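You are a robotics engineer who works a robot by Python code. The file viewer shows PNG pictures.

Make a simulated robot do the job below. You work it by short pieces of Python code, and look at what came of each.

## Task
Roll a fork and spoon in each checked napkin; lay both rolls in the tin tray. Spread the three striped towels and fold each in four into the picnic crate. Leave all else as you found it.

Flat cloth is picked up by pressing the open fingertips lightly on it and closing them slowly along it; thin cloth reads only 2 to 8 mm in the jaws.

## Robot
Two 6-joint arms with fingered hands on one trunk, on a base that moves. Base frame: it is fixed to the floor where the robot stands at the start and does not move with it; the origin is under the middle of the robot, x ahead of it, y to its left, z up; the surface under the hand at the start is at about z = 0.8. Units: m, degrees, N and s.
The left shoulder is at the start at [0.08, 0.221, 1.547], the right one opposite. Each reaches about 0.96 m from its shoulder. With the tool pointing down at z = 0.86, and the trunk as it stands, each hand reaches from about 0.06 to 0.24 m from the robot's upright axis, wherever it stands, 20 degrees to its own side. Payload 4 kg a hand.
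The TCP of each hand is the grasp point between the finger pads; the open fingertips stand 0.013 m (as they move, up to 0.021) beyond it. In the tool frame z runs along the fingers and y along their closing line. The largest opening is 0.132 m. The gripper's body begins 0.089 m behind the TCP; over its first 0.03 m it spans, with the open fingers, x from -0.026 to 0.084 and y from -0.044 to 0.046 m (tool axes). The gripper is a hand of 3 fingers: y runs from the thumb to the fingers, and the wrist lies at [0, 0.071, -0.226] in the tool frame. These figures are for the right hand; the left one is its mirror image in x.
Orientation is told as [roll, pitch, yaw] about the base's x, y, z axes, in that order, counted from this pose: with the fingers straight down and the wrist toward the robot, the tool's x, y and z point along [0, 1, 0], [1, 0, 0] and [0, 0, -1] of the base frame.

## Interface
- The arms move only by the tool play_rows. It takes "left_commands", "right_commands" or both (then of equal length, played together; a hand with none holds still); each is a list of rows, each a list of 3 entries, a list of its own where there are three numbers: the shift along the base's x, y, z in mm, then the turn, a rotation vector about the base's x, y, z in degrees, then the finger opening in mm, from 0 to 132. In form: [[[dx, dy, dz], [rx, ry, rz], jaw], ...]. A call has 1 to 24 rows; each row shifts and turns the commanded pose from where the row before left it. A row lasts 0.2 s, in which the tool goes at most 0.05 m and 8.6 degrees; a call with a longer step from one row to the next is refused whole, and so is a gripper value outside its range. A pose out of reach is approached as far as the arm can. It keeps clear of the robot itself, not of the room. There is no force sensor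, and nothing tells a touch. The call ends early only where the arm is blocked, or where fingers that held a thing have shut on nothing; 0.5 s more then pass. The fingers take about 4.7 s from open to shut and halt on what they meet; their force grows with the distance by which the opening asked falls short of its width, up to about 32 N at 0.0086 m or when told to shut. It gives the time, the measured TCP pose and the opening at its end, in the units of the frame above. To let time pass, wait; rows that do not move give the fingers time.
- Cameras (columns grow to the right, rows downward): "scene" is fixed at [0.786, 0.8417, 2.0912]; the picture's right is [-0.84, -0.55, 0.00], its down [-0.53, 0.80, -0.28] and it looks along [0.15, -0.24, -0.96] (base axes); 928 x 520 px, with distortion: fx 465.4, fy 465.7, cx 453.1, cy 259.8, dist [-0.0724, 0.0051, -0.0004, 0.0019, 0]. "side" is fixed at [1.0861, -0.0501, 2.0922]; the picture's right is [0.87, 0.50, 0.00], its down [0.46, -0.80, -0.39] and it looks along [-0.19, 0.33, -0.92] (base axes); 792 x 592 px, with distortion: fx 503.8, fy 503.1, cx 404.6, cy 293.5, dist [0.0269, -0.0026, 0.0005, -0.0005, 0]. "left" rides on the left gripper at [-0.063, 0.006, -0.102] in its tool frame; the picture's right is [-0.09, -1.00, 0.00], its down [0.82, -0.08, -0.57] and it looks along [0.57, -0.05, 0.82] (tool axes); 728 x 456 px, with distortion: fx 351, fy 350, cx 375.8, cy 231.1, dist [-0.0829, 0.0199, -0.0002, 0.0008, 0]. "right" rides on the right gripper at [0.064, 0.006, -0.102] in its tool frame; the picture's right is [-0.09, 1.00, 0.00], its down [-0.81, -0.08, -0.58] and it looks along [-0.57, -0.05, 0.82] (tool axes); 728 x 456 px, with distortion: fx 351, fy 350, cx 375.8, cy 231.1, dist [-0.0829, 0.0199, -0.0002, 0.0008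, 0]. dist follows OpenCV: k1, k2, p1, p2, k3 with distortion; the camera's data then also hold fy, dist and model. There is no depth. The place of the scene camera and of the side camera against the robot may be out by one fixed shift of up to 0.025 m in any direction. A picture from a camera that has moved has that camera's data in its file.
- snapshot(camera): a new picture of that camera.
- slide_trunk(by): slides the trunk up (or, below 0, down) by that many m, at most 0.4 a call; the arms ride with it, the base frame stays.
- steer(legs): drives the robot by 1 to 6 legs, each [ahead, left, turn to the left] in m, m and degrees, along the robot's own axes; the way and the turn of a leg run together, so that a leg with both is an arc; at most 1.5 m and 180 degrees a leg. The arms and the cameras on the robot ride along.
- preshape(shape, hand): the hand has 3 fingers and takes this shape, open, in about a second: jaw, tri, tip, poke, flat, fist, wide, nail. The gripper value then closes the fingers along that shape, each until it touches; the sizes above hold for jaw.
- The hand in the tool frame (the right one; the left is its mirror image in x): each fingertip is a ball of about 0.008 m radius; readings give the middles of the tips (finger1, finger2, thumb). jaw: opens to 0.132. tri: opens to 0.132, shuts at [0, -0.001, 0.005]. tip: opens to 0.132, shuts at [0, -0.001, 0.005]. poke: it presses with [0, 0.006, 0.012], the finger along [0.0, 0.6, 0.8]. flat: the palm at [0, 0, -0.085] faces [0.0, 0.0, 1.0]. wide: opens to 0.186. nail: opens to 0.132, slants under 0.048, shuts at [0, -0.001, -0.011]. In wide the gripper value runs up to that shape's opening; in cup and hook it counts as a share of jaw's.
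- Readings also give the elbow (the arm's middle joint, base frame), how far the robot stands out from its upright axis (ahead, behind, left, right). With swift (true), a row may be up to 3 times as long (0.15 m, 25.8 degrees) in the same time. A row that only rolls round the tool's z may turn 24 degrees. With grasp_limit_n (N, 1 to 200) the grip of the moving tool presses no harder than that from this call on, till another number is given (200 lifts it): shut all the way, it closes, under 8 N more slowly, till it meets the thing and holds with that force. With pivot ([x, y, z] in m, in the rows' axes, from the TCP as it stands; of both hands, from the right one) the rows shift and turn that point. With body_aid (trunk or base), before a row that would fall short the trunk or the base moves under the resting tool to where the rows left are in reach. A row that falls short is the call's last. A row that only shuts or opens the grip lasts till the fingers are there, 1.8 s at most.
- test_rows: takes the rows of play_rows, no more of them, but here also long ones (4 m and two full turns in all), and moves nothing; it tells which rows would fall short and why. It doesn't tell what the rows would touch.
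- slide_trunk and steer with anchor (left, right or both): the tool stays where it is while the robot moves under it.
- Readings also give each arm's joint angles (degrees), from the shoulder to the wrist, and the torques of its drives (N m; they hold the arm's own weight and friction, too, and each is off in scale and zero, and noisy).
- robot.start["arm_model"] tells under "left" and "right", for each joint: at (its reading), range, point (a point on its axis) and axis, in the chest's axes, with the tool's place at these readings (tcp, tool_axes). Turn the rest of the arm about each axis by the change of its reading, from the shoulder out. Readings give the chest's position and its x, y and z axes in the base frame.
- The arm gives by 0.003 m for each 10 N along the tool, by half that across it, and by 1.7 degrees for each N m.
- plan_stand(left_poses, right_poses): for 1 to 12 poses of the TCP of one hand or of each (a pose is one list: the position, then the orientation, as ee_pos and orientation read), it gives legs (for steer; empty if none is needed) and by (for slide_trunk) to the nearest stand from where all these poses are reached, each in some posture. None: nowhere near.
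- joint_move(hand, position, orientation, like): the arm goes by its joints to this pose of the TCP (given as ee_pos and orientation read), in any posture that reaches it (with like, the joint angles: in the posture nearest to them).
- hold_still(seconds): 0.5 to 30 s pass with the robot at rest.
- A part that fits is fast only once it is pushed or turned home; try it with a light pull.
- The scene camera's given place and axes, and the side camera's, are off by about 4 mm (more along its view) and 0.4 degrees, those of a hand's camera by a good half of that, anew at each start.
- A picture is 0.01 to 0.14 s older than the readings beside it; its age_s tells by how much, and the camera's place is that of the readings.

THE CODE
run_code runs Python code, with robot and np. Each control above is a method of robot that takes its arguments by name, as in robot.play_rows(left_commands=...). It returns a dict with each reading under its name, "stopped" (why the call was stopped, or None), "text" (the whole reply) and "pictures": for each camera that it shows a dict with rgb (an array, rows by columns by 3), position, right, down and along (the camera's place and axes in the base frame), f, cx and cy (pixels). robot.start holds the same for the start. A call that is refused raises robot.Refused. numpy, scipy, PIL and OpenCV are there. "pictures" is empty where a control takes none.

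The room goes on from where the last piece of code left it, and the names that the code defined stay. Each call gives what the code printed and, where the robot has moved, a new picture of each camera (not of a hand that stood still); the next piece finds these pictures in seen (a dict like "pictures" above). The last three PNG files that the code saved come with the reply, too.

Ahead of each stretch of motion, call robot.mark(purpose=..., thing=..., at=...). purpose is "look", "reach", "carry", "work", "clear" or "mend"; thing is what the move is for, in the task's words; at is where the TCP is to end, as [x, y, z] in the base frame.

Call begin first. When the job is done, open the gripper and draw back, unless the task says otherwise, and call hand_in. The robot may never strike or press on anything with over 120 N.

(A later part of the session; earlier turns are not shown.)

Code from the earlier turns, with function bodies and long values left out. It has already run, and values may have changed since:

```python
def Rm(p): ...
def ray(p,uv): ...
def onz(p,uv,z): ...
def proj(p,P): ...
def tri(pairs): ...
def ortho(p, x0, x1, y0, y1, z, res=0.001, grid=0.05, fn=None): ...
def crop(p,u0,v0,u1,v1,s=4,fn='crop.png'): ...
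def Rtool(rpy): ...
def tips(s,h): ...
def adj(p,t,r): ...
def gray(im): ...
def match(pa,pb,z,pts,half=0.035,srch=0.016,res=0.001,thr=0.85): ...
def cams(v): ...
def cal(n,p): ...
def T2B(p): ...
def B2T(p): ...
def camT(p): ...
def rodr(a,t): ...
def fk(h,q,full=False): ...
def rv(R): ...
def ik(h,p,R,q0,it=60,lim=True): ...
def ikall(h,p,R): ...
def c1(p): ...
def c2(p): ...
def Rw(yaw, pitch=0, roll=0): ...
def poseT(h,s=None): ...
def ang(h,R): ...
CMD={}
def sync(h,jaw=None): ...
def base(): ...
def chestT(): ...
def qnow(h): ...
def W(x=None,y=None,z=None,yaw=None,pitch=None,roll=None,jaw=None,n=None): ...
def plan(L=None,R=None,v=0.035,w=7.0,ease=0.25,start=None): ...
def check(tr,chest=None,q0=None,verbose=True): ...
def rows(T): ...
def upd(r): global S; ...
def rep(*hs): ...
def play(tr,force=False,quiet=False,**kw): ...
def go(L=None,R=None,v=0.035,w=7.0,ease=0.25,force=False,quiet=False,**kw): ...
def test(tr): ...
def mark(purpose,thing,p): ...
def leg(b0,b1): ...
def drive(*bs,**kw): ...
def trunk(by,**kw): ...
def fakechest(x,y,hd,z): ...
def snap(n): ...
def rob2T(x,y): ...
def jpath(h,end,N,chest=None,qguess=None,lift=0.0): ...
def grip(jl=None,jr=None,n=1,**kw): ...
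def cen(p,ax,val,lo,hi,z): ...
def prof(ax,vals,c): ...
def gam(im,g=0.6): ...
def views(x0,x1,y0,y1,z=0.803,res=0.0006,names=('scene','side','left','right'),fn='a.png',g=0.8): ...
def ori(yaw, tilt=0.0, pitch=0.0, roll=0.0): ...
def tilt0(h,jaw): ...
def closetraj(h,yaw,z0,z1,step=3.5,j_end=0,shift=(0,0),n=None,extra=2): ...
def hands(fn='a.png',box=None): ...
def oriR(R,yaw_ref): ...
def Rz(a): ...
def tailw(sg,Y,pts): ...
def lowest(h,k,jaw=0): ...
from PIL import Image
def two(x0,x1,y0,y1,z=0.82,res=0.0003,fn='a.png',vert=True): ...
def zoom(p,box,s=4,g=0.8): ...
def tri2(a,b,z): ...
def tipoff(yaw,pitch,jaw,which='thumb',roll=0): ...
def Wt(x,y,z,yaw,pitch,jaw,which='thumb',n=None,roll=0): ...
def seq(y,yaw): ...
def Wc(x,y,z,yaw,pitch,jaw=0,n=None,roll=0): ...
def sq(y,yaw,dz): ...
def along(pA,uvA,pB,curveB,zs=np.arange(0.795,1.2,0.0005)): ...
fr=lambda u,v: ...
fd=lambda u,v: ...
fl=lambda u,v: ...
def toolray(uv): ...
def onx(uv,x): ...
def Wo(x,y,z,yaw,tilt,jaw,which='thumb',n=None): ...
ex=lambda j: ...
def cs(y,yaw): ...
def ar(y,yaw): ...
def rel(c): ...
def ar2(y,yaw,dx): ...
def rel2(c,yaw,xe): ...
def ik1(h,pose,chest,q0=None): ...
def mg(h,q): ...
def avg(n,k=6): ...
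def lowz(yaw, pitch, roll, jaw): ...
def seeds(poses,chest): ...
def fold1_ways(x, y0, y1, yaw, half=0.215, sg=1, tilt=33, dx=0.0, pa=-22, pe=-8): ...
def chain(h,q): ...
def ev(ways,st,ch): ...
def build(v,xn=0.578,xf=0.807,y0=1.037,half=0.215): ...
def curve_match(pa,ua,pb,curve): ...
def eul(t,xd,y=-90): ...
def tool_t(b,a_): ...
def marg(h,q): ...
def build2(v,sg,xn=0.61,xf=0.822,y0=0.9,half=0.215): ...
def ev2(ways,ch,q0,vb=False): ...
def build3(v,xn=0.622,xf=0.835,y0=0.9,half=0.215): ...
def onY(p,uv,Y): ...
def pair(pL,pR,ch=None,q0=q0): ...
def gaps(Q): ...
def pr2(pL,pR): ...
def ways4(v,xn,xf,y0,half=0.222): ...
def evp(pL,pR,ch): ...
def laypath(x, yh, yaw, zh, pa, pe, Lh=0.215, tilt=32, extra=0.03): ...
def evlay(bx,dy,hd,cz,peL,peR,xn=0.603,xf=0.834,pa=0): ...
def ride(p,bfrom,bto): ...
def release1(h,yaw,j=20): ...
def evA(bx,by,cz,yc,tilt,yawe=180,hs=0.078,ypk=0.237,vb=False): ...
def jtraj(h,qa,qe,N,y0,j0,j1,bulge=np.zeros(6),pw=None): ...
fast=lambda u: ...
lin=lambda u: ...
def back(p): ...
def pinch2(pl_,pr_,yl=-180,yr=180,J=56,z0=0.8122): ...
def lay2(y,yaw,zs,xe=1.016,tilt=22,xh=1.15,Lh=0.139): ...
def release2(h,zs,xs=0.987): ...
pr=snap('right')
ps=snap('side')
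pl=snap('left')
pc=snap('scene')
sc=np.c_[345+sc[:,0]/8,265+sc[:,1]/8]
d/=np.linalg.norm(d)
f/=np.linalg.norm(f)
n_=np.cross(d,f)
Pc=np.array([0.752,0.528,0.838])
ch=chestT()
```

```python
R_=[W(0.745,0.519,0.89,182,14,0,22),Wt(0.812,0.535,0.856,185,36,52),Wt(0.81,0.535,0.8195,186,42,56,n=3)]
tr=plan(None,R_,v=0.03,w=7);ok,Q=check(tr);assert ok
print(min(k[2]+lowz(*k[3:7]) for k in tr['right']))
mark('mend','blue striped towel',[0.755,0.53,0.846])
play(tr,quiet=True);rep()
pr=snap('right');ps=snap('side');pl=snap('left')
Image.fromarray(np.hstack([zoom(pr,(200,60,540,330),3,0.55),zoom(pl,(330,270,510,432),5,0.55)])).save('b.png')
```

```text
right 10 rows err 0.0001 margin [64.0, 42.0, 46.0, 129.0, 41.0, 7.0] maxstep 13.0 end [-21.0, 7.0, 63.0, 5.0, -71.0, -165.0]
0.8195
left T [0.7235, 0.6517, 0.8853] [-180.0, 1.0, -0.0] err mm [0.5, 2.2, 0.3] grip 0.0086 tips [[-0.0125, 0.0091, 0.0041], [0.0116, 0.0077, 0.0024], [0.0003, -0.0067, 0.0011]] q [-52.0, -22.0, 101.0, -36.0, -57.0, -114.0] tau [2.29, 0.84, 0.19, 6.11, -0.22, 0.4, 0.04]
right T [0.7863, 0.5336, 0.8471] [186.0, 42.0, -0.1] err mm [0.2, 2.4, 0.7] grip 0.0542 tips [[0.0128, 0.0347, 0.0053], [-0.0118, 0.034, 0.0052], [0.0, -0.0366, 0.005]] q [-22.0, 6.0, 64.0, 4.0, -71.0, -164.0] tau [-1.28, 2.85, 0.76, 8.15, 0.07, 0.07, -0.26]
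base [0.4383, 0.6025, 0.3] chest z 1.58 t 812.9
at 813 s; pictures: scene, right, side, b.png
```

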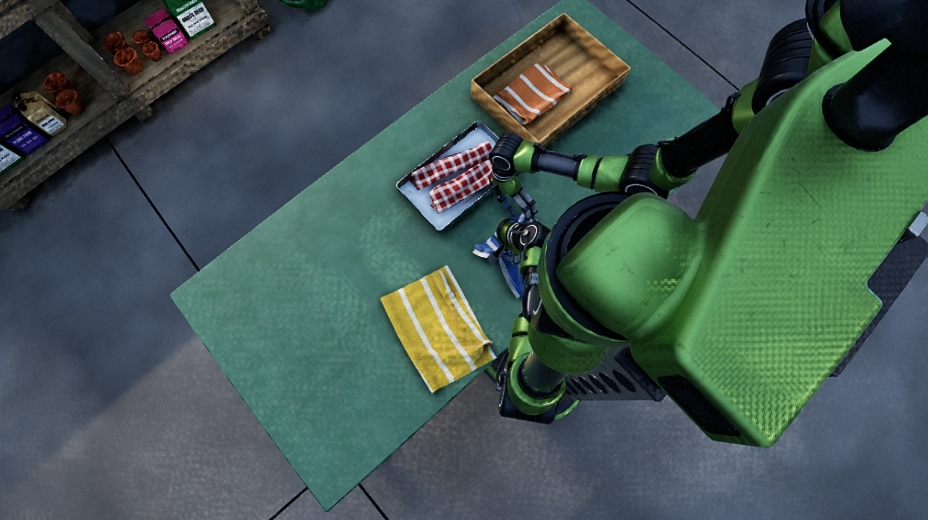

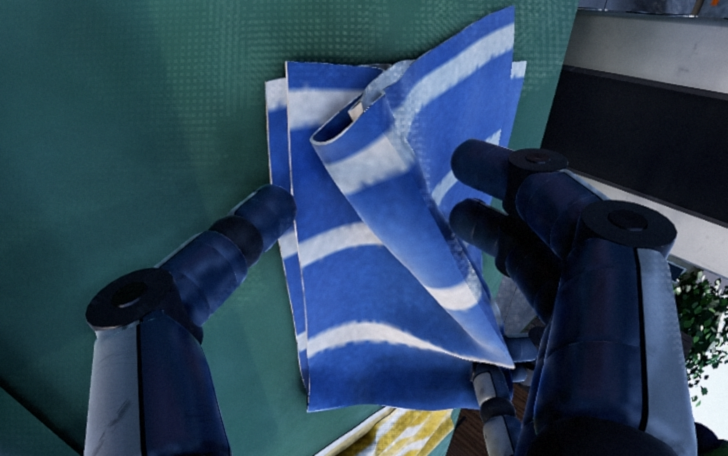

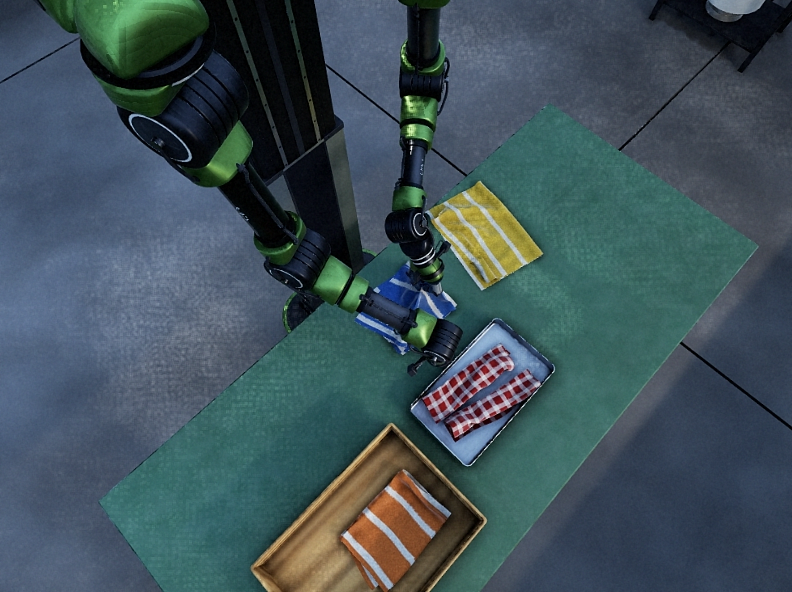

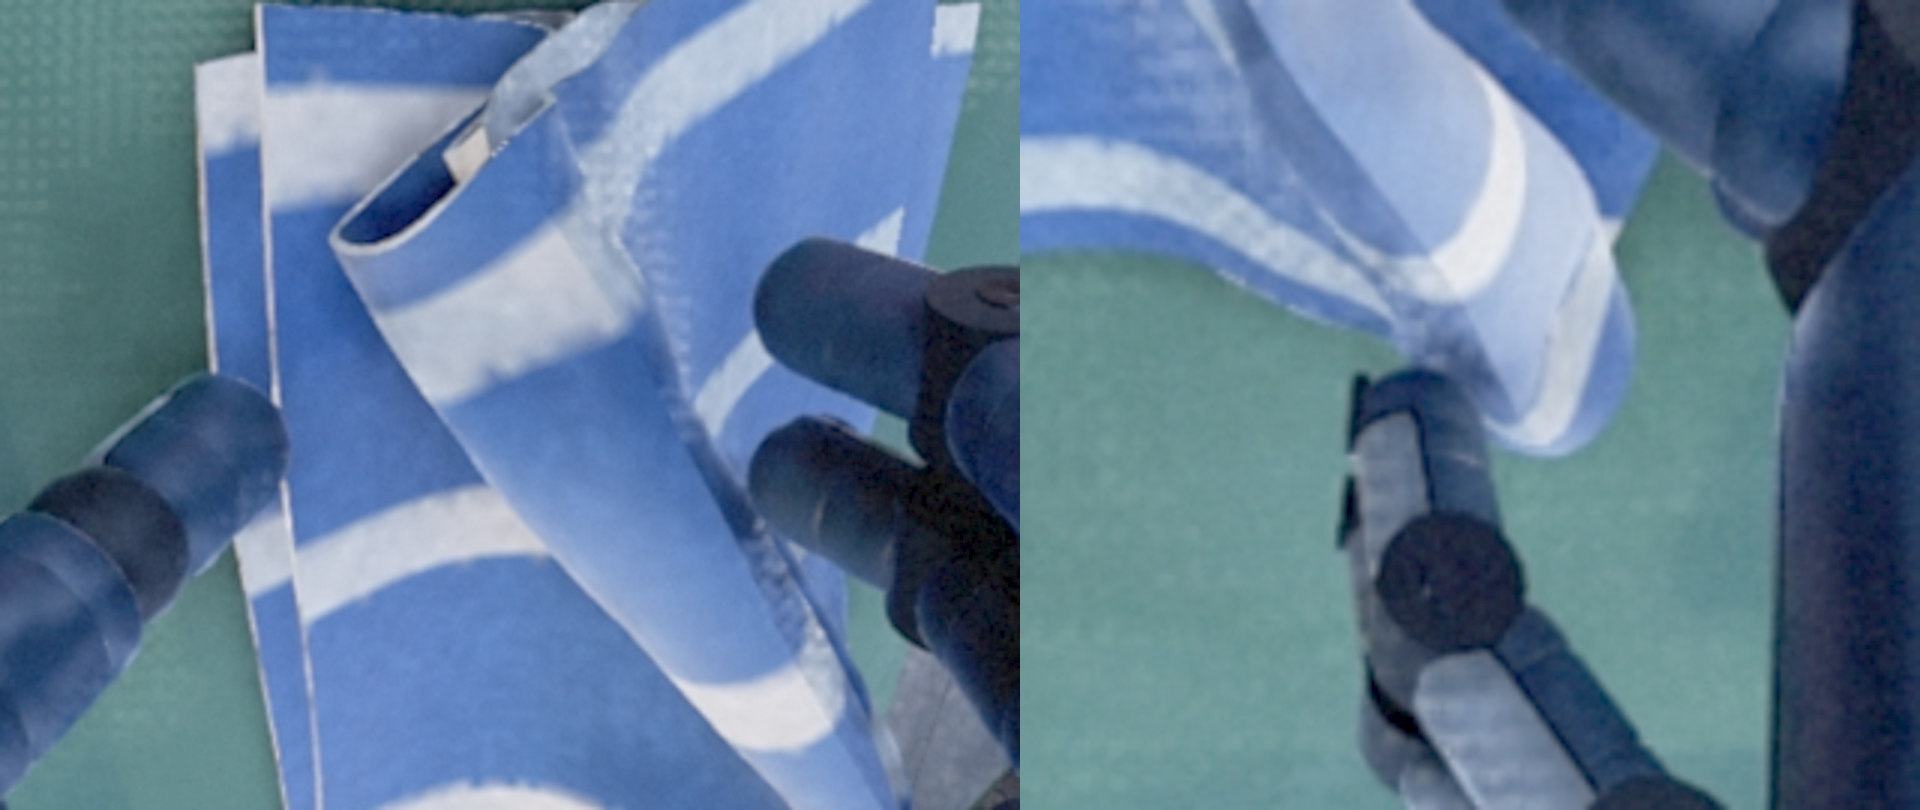

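```python
go(None,[Wt(0.79,0.527,0.819,185,42,56,n=2),Wt(0.769,0.522,0.8195,184,41,56,n=2)],v=0.02,quiet=True)
a=zoom(snap('right'),(222,40,514,320),3,0.55)
grip(None,0,n=8);grip(None,0,n=2)
rep()
Image.fromarray(np.hstack([a,zoom(snap('right'),(222,40,514,320),3,0.55)])).save('b.png')
```

```text
left T [0.7239, 0.6516, 0.8851] [-180.0, 1.0, -0.0] err mm [0.9, 2.1, 0.1] grip 0.0086 tips [[-0.0125, 0.0091, 0.0041], [0.0116, 0.0077, 0.0024], [0.0003, -0.0067, 0.0011]] q [-52.0, -22.0, 101.0, -36.0, -57.0, -114.0] tau [1.49, 0.8, 0.56, 6.67, -0.24, 0.28, 0.14]
right T [0.7455, 0.5217, 0.8471] [184.1, 41.1, -0.3] err mm [0.9, 2.2, 1.0] grip 0.0097 tips [[0.0125, 0.0106, 0.004], [-0.0121, 0.009, 0.0043], [0.0002, -0.0072, 0.0009]] q [-23.0, -1.0, 73.0, 3.0, -72.0, -161.0] tau [-0.3, 0.4, 1.53, 7.89, -0.03, 0.13, -0.39]
base [0.4383, 0.6025, 0.3] chest z 1.58 t 818.3
at 818 s; pictures: scene, right, side, b.png
```

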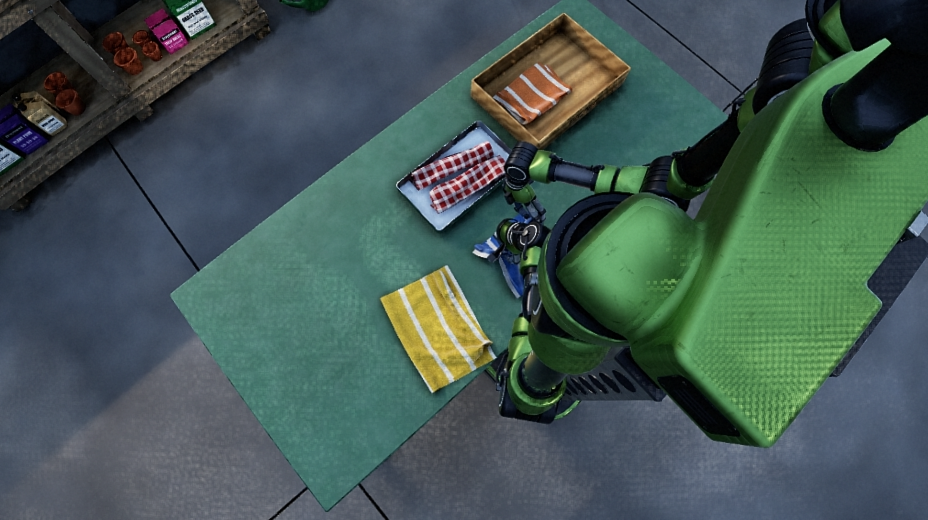

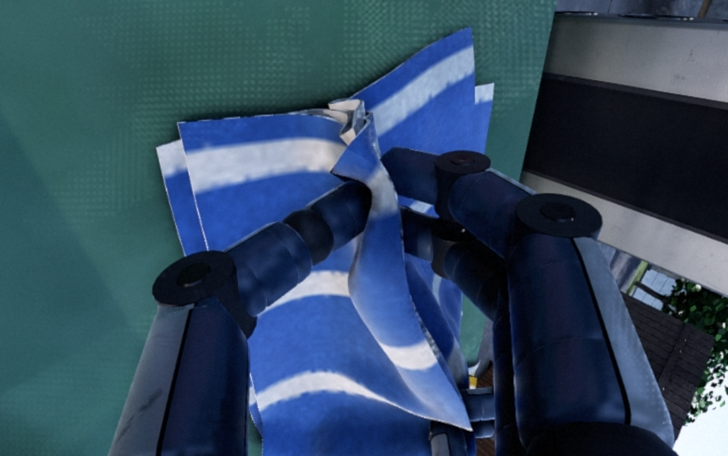

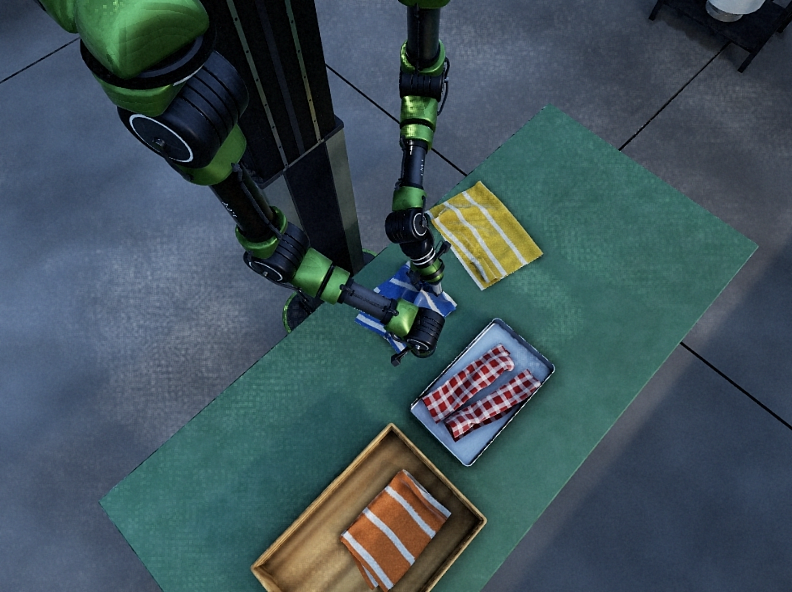

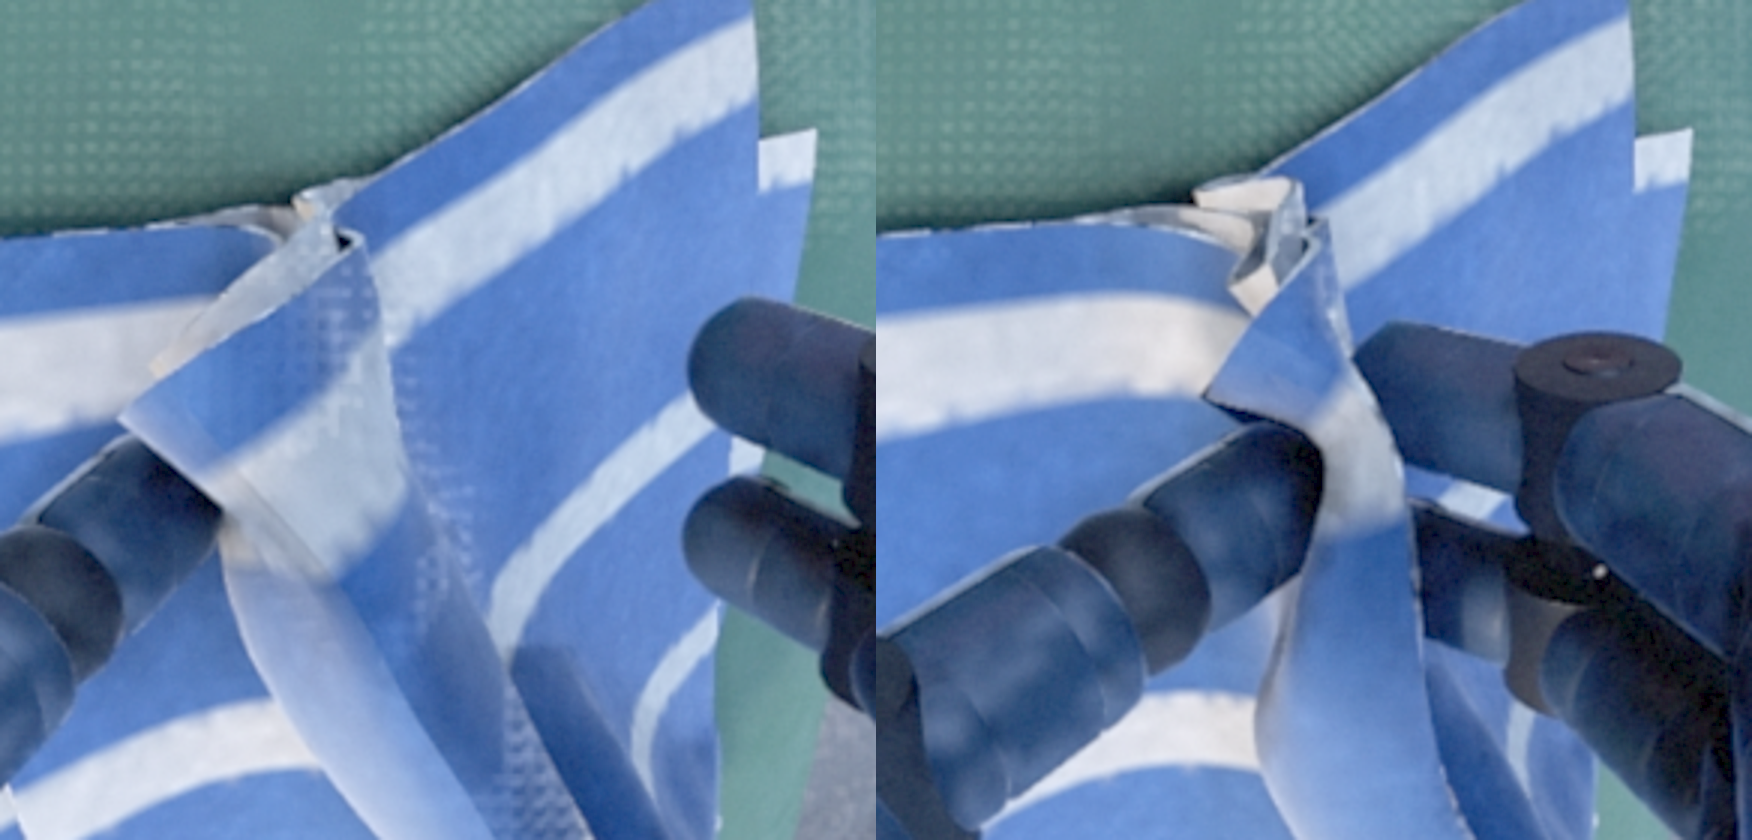

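```python
for h in CMD: CMD[h][6]=0
mark('carry','blue striped towel',[0.80,0.66,1.05])
L=[W(0.724,0.6495,0.892,-180,1,0),W(0.73,0.65,0.93,-180,0,0),W(0.75,0.655,1.0,-180,0,0),W(0.80,0.665,1.05,-180,0,0)]
R_=[W(0.735,0.518,0.868,182,22,0),W(0.731,0.516,0.918,180,4,0),W(0.75,0.52,0.991,180,0,0),W(0.80,0.53,1.042,180,0,0)]
tr=plan(L,R_,v=0.026,w=7,ease=0.2);print(np.linalg.norm(tr['left'][:,:3]-tr['right'][:,:3],axis=1).round(3))
play(tr);rep()
ps=snap('side');pc=snap('scene');pl=snap('left');pr=snap('right')
Image.fromarray(zoom(ps,(340,260,500,410),7,0.6)).save('a.png')
Image.fromarray(np.hstack([zoom(pl,(252,0,494,300),3,0.6),zoom(pr,(232,0,474,300),3,0.6)])).save('b.png')
```

```text
[0.137 0.137 0.136 0.135 0.134 0.134 0.135 0.135 0.135 0.135 0.135 0.135
 0.135 0.135]
left 13 rows err 0.0000 margin [56.0, 42.0, 23.0, 128.0, 40.0, 28.0] maxstep 5.0 end [-37.0, -17.0, 124.0, -23.0, -75.0, -144.0]
right 13 rows err 0.0001 margin [65.0, 39.0, 23.0, 135.0, 42.0, 11.0] maxstep 8.0 end [-35.0, -18.0, 124.0, -23.0, -73.0, -144.0]
arm gap (axes) 0.133
left T [0.8003, 0.6671, 1.0503] [-180.1, 0.1, 0.1] err mm [0.3, 2.1, 0.3] grip 0.0086 tips [[-0.0125, 0.0091, 0.0041], [0.0116, 0.0077, 0.0024], [0.0003, -0.0067, 0.0011]] q [-37.0, -18.0, 125.0, -23.0, -75.0, -144.0] tau [0.64, 3.23, -0.08, 6.13, -0.38, 0.64, 0.11]
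right T [0.8006, 0.5318, 1.0428] [179.9, 0.1, 0.0] err mm [0.6, 1.8, 0.8] grip 0.0074 tips [[0.0117, 0.0095, 0.0042], [-0.0124, 0.008, 0.0035], [0.0002, -0.0075, 0.0024]] q [-36.0, -18.0, 124.0, -23.0, -73.0, -144.0] tau [-0.67, -2.36, 1.05, 9.87, -0.35, 0.48, -0.27]
base [0.4383, 0.6025, 0.3] chest z 1.58 t 821.6
at 822 s; pictures: scene, right, left, side, a.png, b.png
```

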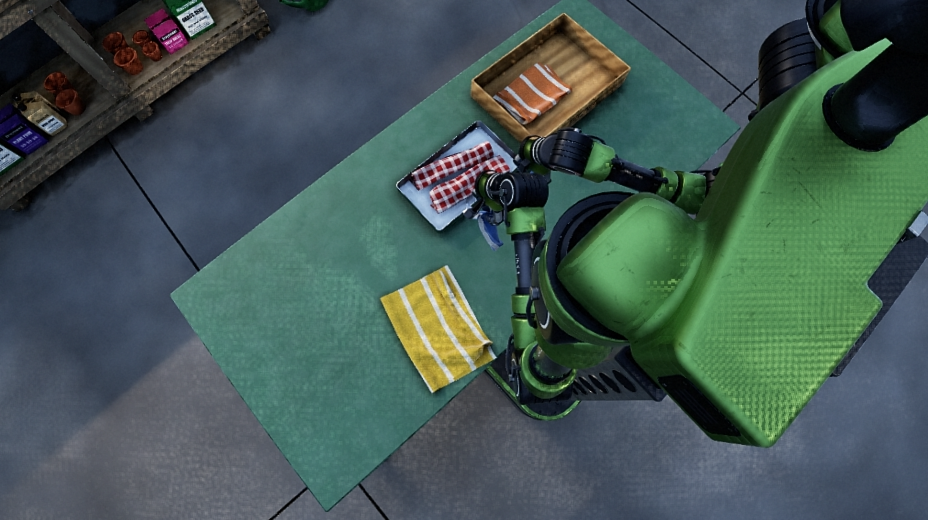

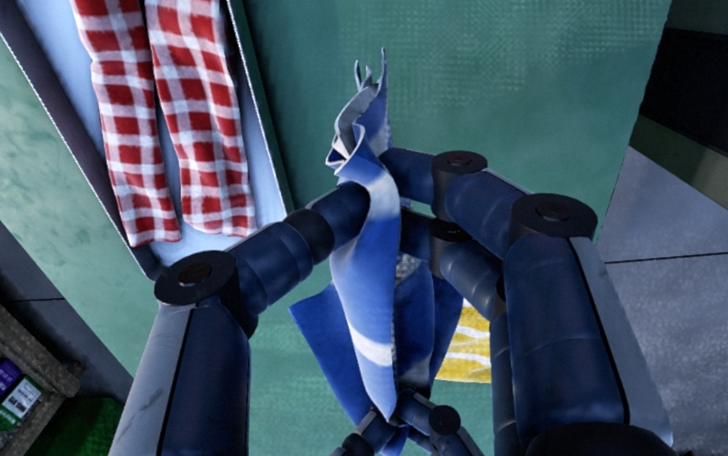

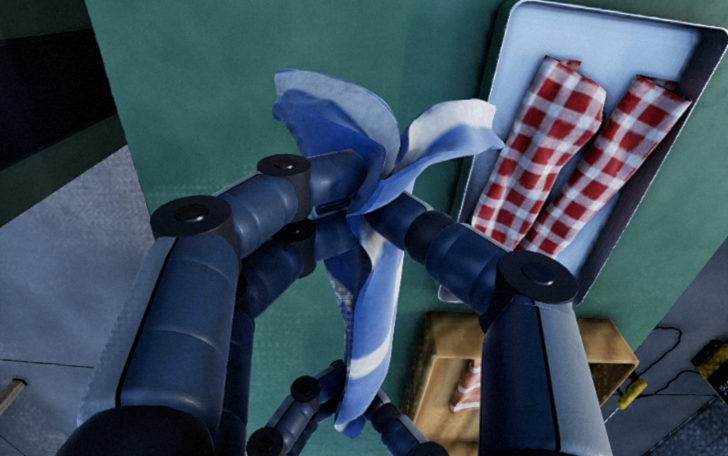

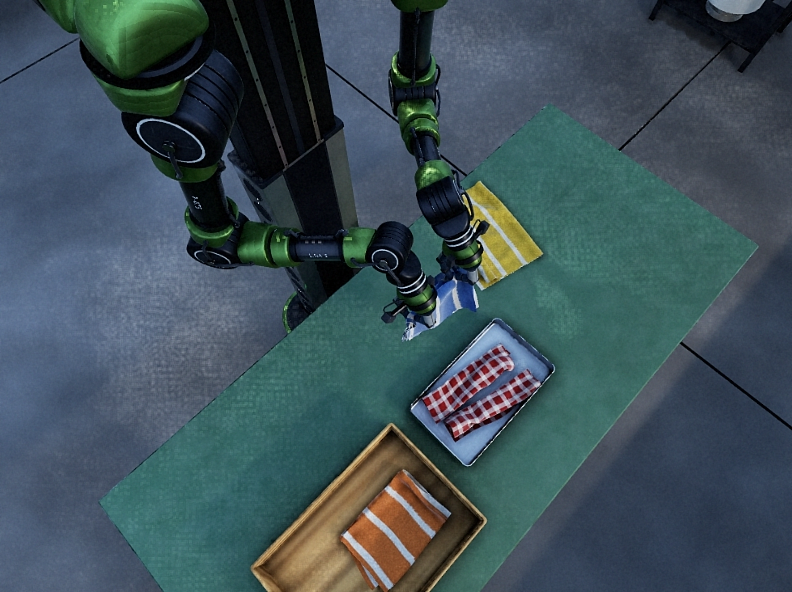

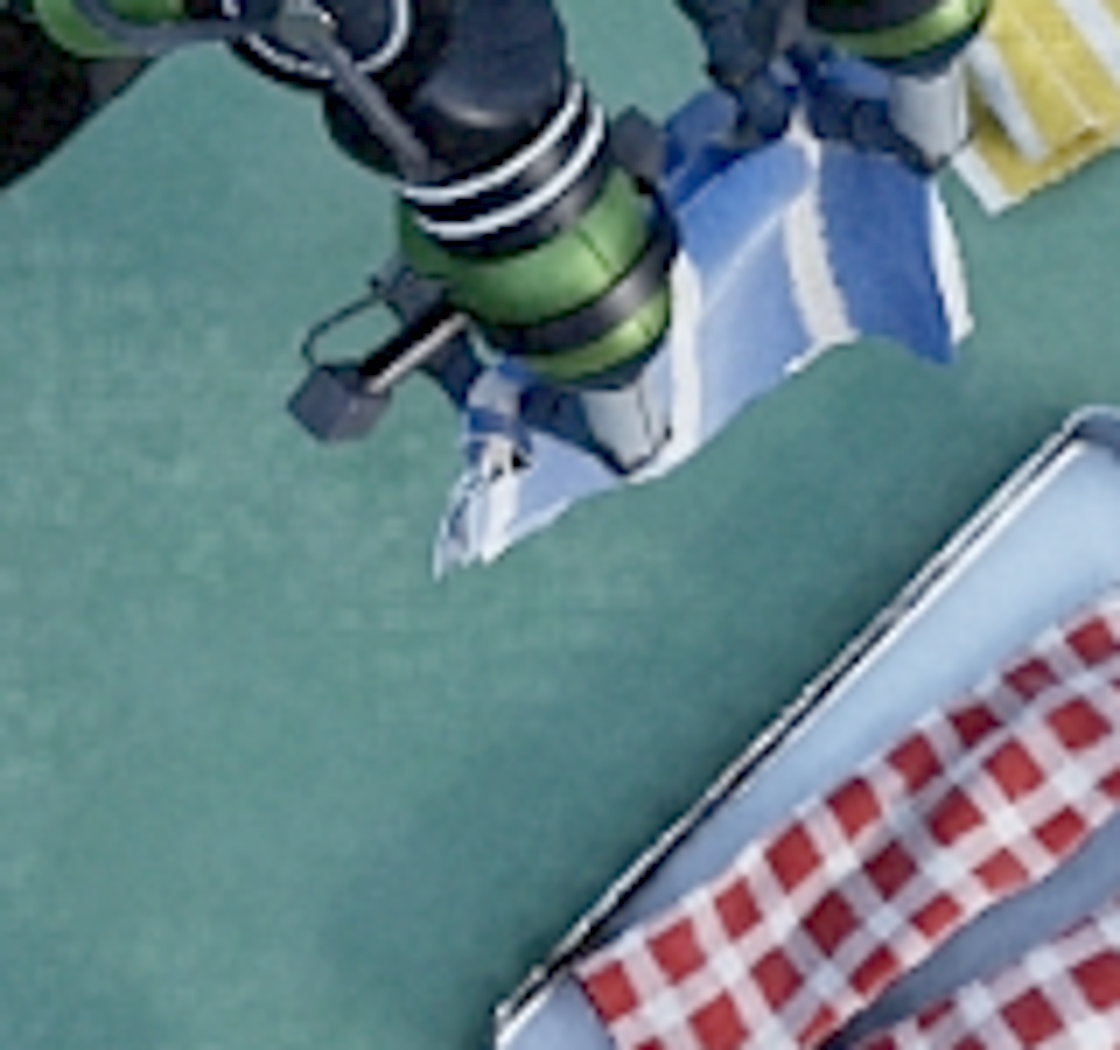

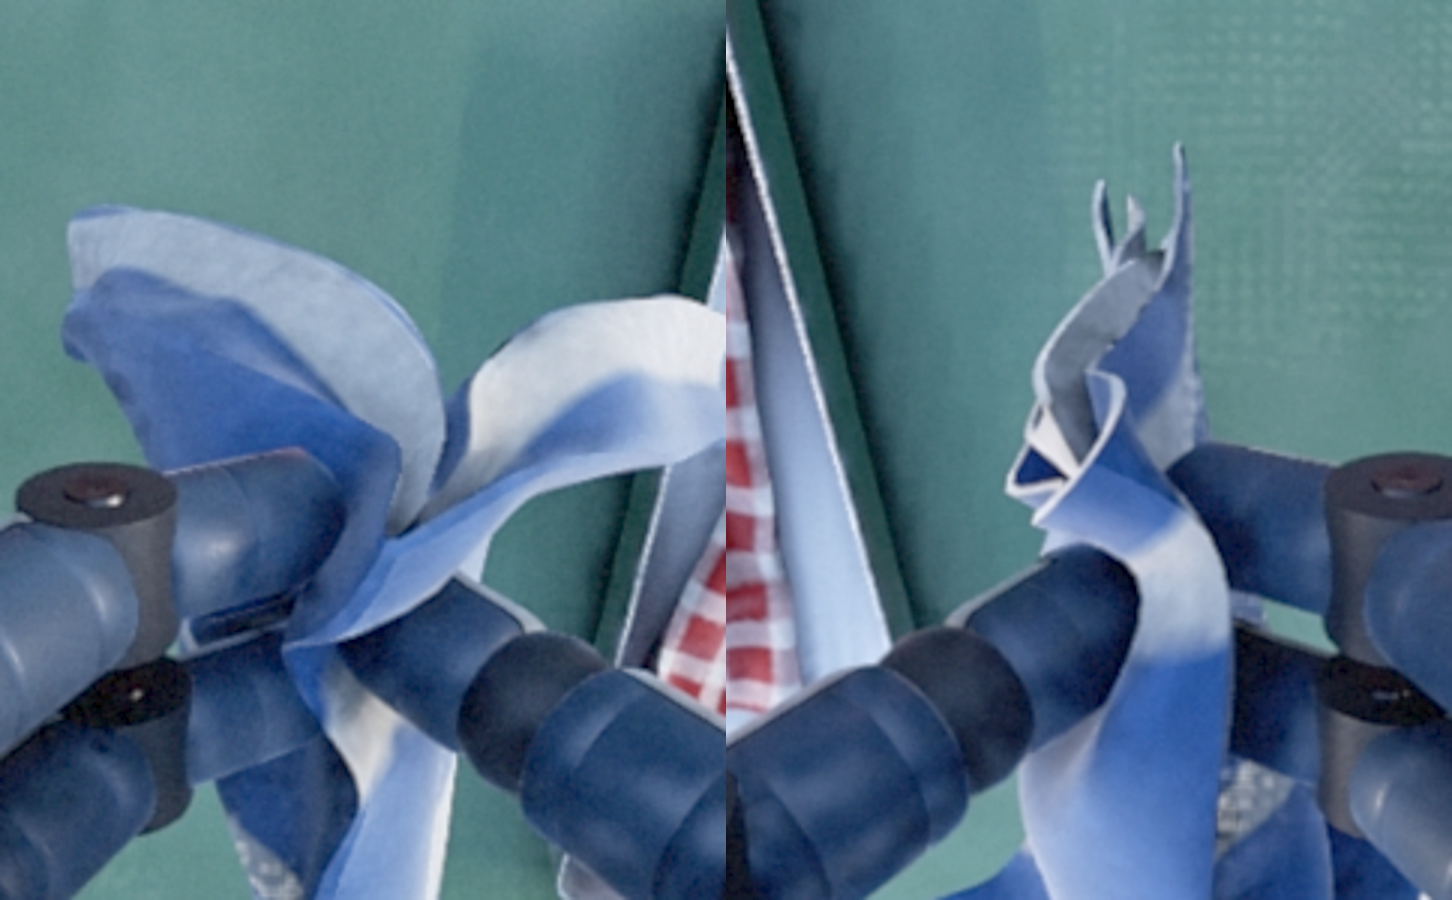

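```python
print('farL',tri([(pl,(494,107)),(ps,(478.9,306.4))]),tri([(pl,(503,146)),(ps,(475.4,311.7))]))
print('nearL',tri([(pl,(276,72)),(pc,(493,247))]))
print('R',tri([(pr,(383,48)),(ps,(402.5,342.5))]),tri([(pr,(357,60)),(ps,(409.5,340.5))]))
mark('carry','blue striped towel',[0.80,0.258,1.05])
r=drive((0.44,0.195,0));print(r['stopped'])
for h in CMD: CMD[h][6]=0
rep()
def lay2b(y,yaw,zs,zfs,xe=1.016,tilt=22,t0=30,xh=1.145,Lh=0.135,dz=0.0):
    zf=zfs+0.016-lowz(yaw,-tilt,0,0);z0=zs+Lh+dz
    return [W(0.98,y,1.05+dz,yaw,-4,0),W(xh-0.03,y,1.025+dz,yaw,-16,0),W(xh,y,z0+0.024,yaw,-t0+3,0),W(xh-0.012,y,z0-0.01,yaw,-t0,0),W(xh-0.05,y,z0-0.032,yaw,-t0,0),W(xe+0.04,y,max(z0-0.07,zf+0.03),yaw,-(tilt+t0)/2,0),W(xe+0.007,y,zf+0.009,yaw,-tilt,0),W(xe,y,zf,yaw,-tilt,0,n=2)]
L=lay2b(0.262,-180,0.815,0.823);R_=lay2b(0.127,180,0.815,0.823,dz=-0.007)
tr=plan(L,R_,v=0.03,w=6,ease=0.2);ok,Q=check(tr);print(Q['left'][:,3].round(),Q['left'][:,4].round(),L[-1])
```

```text
farL (array([0.86992543, 0.68258631, 0.94718398]), [0.001844564250237413, 0.0018445642502373071]) (array([0.87593907, 0.66293454, 0.95892655]), [0.00035118188134242726, 0.00035118188134209164])
nearL (array([0.74424482, 0.68969506, 0.95075135]), [0.00025867237749064583, 0.00025867237749054576])
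R (array([0.79313595, 0.49902192, 0.89982802]), [0.00045312742908543363, 0.00045312742908557626]) (array([0.80894895, 0.50240543, 0.93779249]), [0.003985927890845605, 0.003985927890845557])
None
left T [0.8026, 0.2478, 1.0506] [-180.1, 0.1, 0.1] err mm [0.0, 0.0, 0.0] grip 0.0086 tips [[-0.0125, 0.0091, 0.0041], [0.0116, 0.0077, 0.0024], [0.0003, -0.0067, 0.0011]] q [-37.0, -17.0, 125.0, -23.0, -75.0, -144.0] tau [1.25, 2.74, 0.0, 5.86, -0.29, 0.48, 0.02]
right T [0.8026, 0.1125, 1.0425] [180.0, 0.1, -0.0] err mm [0.0, 0.0, 0.0] grip 0.0074 tips [[0.0117, 0.0095, 0.0042], [-0.0124, 0.008, 0.0035], [0.0002, -0.0075, 0.0024]] q [-36.0, -18.0, 124.0, -23.0, -73.0, -144.0] tau [-0.04, -3.15, 1.35, 10.08, -0.28, 0.37, -0.29]
base [0.4405, 0.1817, 0.2] chest z 1.58 t 825.3
left 23 rows err 0.0001 margin [71.0, 49.0, 23.0, 81.0, 41.0, 13.0] maxstep 24.0 end [-22.0, 7.0, 57.0, -79.0, -20.0, -91.0]
right 23 rows err 0.0001 margin [72.0, 48.0, 23.0, 76.0, 42.0, 17.0] maxstep 24.0 end [-25.0, 9.0, 55.0, -80.0, -23.0, -88.0]
arm gap (axes) 0.135
[-23. -22. -21. -19. -18. -17. -16. -15. -15. -16. -17. -18. -22. -31.
 -51. -74. -79. -83. -82. -78. -75. -78. -79. -79.] [-74. -74. -74. -73. -71. -70. -68. -66. -63. -59. -53. -47. -41. -30.
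 -20. -17. -18. -18. -19. -19. -20. -20. -20. -20.] {'v': [1.016, 0.262, np.float64(0.8466327720201612), -180, -22, 0, None], 'n': 2}
at 826 s; pictures: scene, right, left, side
```

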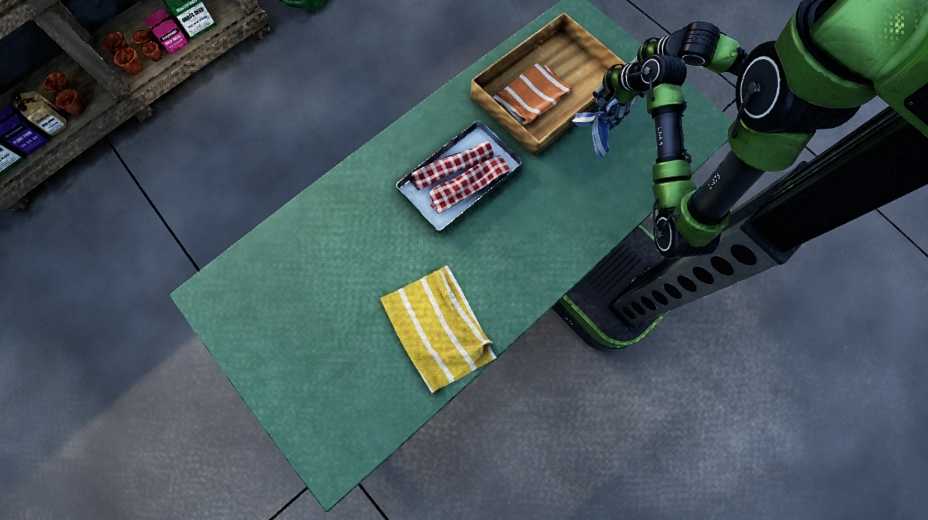

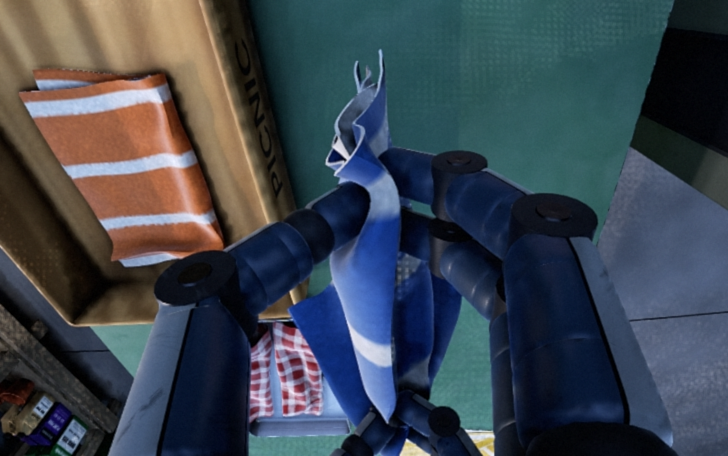

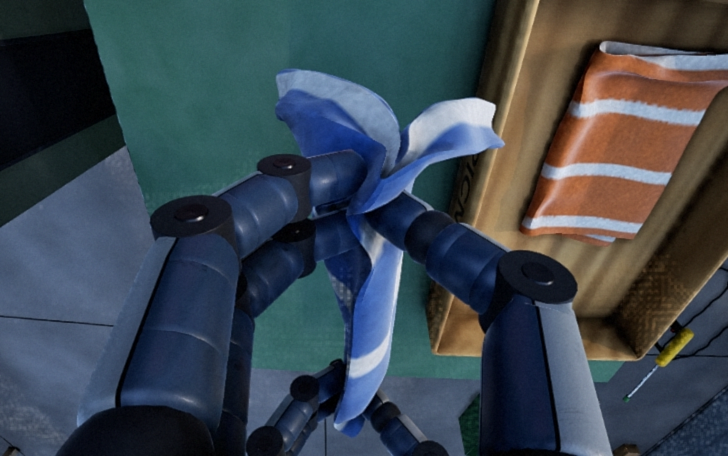

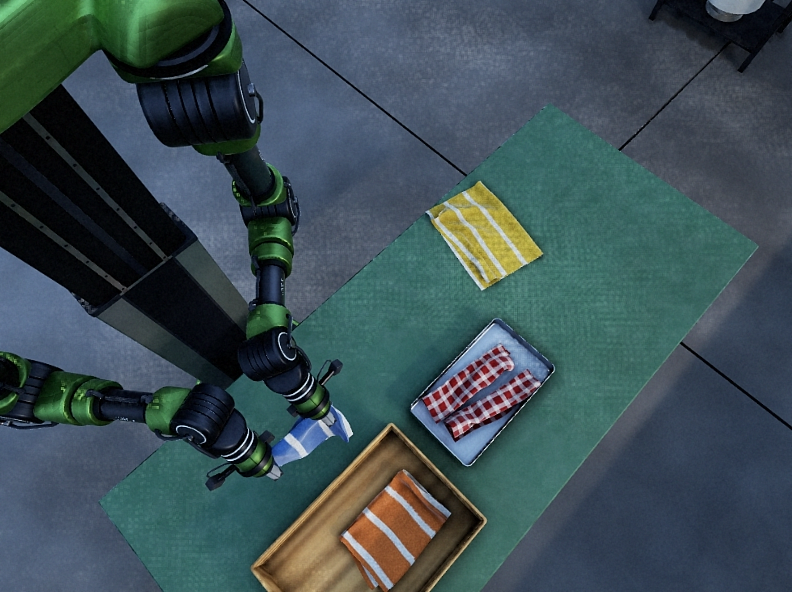

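```python
L=lay2b(0.259,-180,0.815,0.823,t0=31);R_=lay2b(0.124,180,0.815,0.823,t0=26,dz=-0.003)
for ws in(L,R_): ws[2]['n']=3.5;ws[3]['n']=2
tr=plan(L,R_,v=0.03,w=6,ease=0.2);ok,Q=check(tr);assert ok
mark('carry','blue striped towel',L[-1]['v'][:3])
play(tr,quiet=True);rep()
views(0.88,1.24,0.02,0.38,0.822,0.0005,fn='a.png')
```

```text
left 26 rows err 0.0001 margin [71.0, 49.0, 23.0, 76.0, 41.0, 14.0] maxstep 16.0 end [-23.0, 7.0, 56.0, -79.0, -20.0, -90.0]
right 26 rows err 0.0001 margin [72.0, 48.0, 23.0, 84.0, 42.0, 17.0] maxstep 11.0 end [-25.0, 8.0, 55.0, -80.0, -22.0, -88.0]
arm gap (axes) 0.135
left T [1.0154, 0.2606, 0.8472] [-180.2, -22.0, -0.3] err mm [-0.6, 1.6, 0.6] grip 0.0082 tips [[-0.0125, 0.0091, 0.0041], [0.0116, 0.0077, 0.0024], [0.0003, -0.0067, 0.0011]] q [-23.0, 6.0, 59.0, -78.0, -20.0, -92.0] tau [1.54, 9.56, 0.14, 5.98, -0.26, 0.2, 0.14]
right T [1.0151, 0.1251, 0.8476] [179.7, -22.4, -0.2] err mm [-0.9, 1.1, 1.0] grip 0.0074 tips [[0.0123, 0.0087, 0.005], [-0.0124, 0.008, 0.0035], [0.0002, -0.0075, 0.0024]] q [-26.0, 7.0, 57.0, -80.0, -23.0, -88.0] tau [0.22, 3.11, 1.47, 7.79, -0.24, 0.18, -0.32]
base [0.4405, 0.1818, 0.2] chest z 1.58 t 832.7
at 833 s; pictures: scene, right, left, side, a.png
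```

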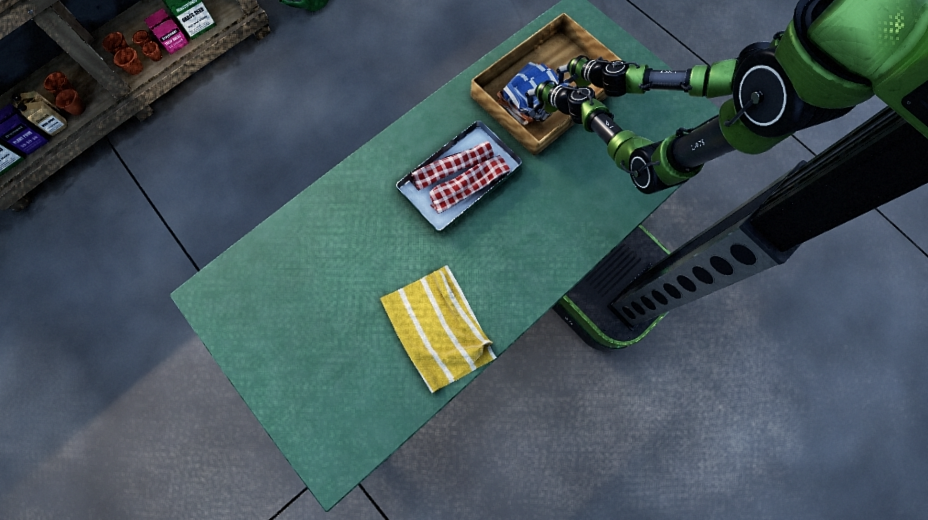

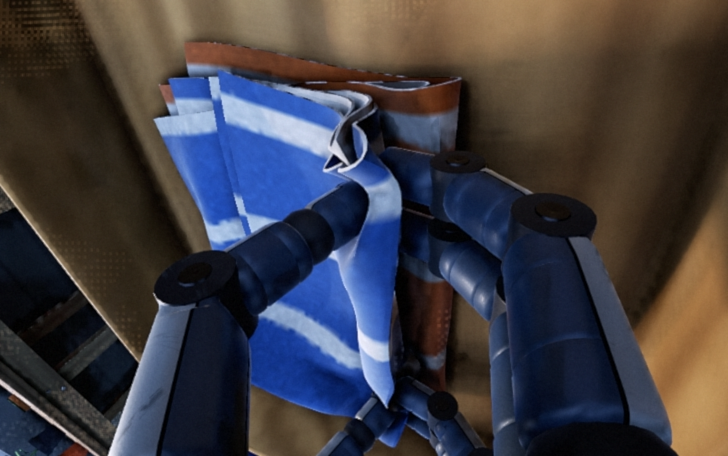

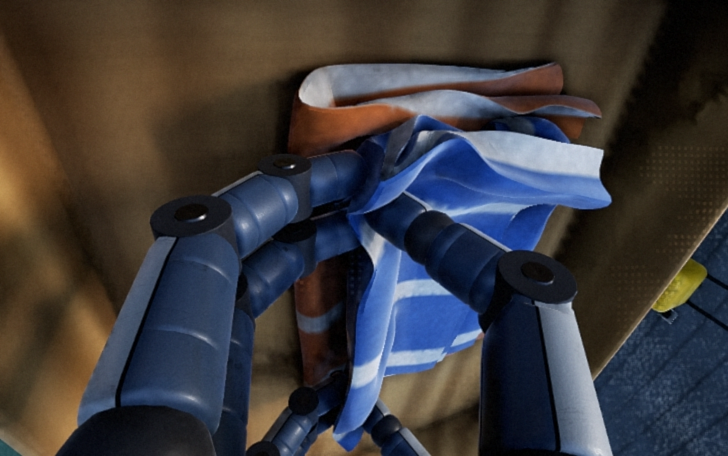

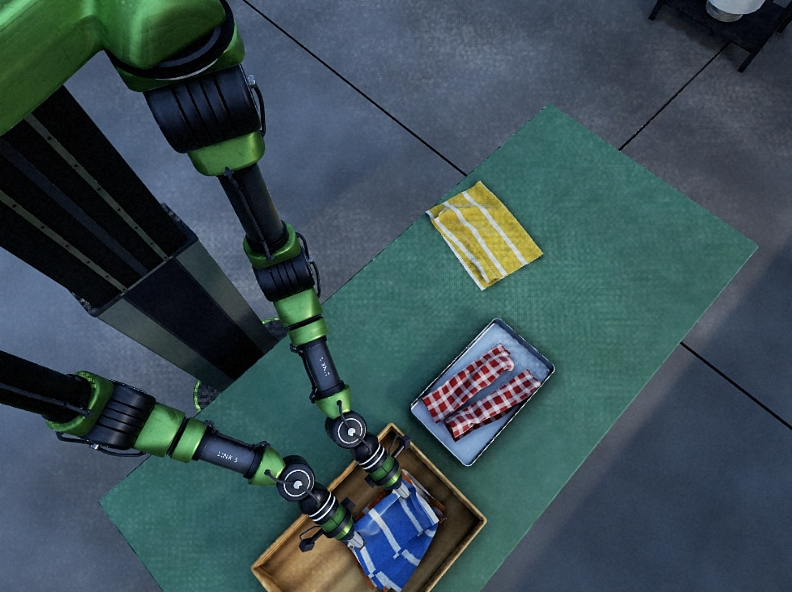

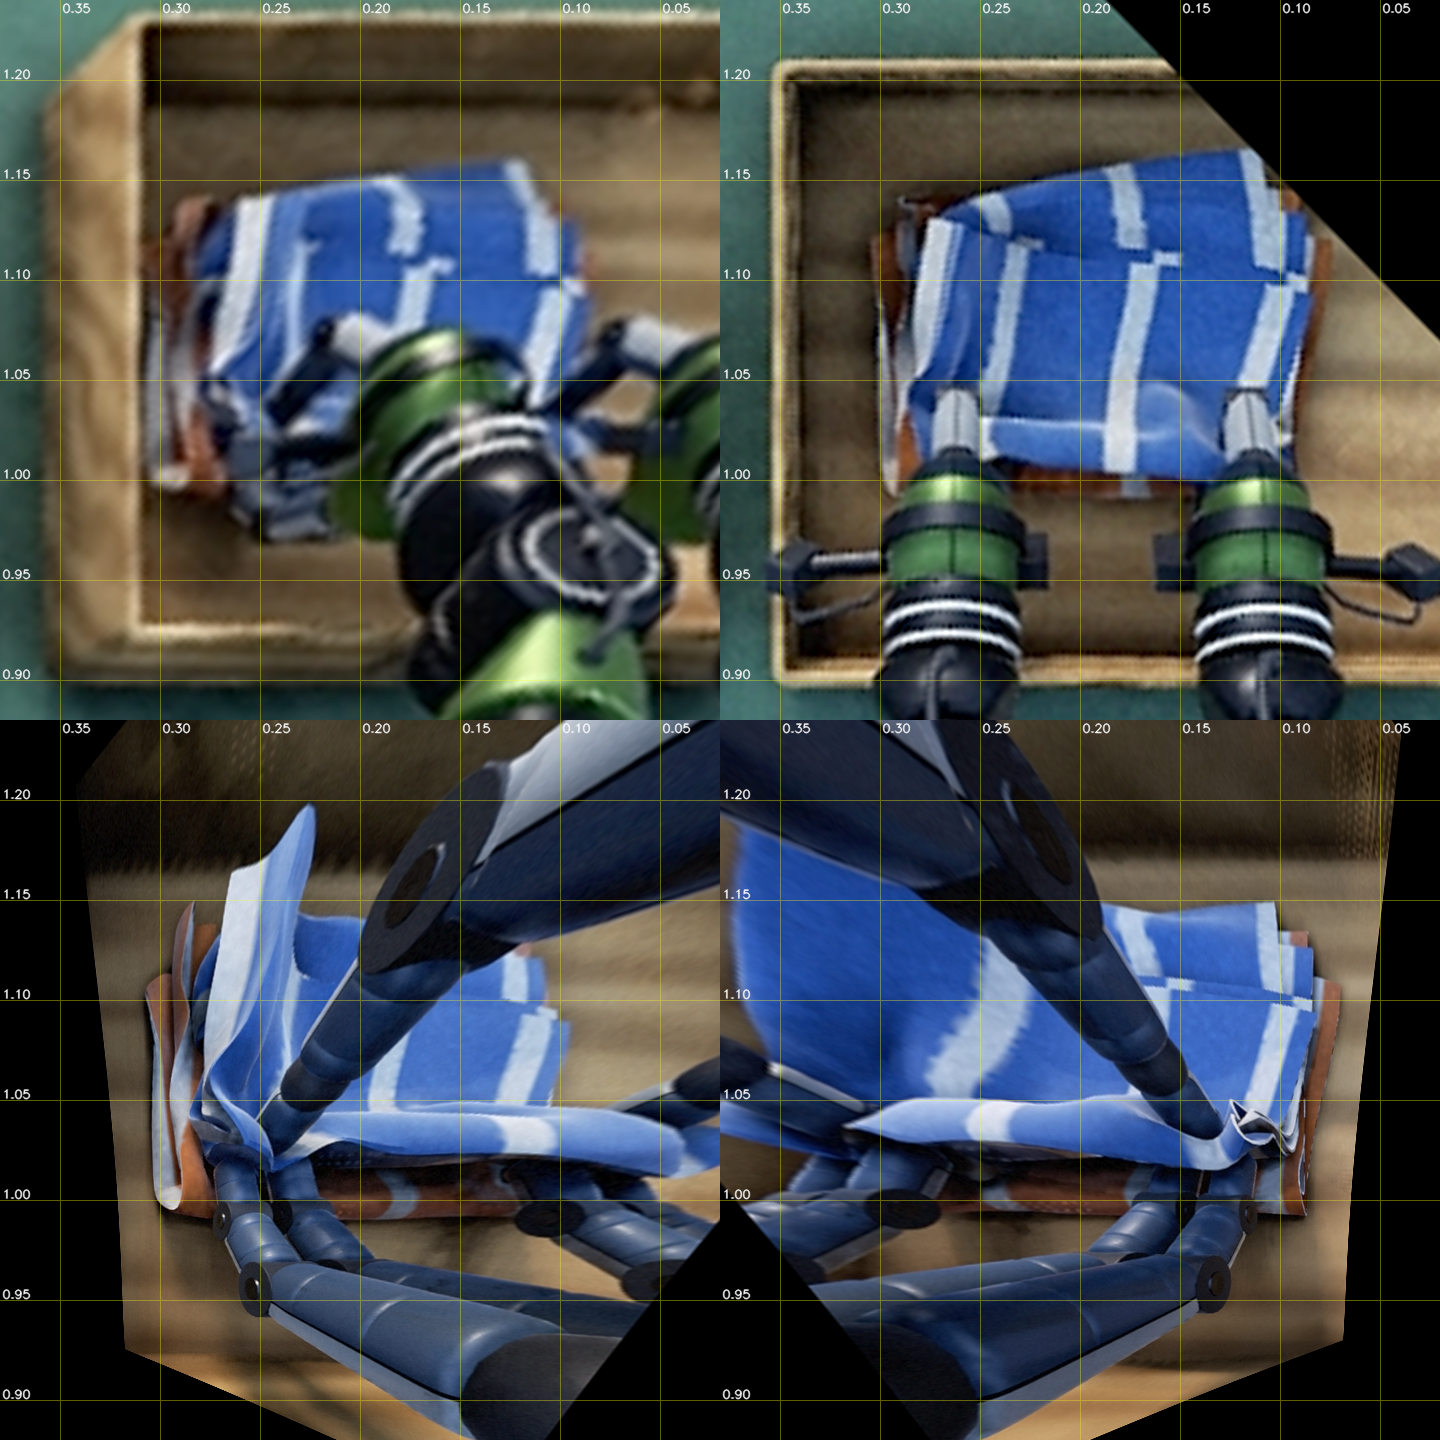

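```python
import inspect
rep()
print(CMD)
views(0.88,1.24,-0.1,0.38,0.825,0.0006,fn='v.png')
```

```text
left T [1.0154, 0.2606, 0.8472] [-180.2, -22.0, -0.3] err mm [-0.6, 1.6, 0.6] grip 0.0082 tips [[-0.0125, 0.0091, 0.0041], [0.0116, 0.0077, 0.0024], [0.0003, -0.0067, 0.0011]] q [-23.0, 6.0, 59.0, -78.0, -20.0, -92.0] tau [1.54, 9.56, 0.14, 5.98, -0.26, 0.2, 0.14]
right T [1.0151, 0.1251, 0.8476] [179.7, -22.4, -0.2] err mm [-0.9, 1.1, 1.0] grip 0.0074 tips [[0.0123, 0.0087, 0.005], [-0.0124, 0.008, 0.0035], [0.0002, -0.0075, 0.0024]] q [-26.0, 7.0, 57.0, -80.0, -23.0, -88.0] tau [0.22, 3.11, 1.47, 7.79, -0.24, 0.18, -0.32]
base [0.4405, 0.1818, 0.2] chest z 1.58 t 832.7
{'left': array([   1.016     ,    0.259     ,    0.84663277, -180.        ,
        -22.        ,    0.        ,    0.        ]), 'right': array([ 1.01600000e+00,  1.24000000e-01,  8.46632772e-01,  1.80000000e+02,
       -2.20000000e+01,  0.00000000e+00,  0.00000000e+00])}
at 833 s; pictures: v.png
```

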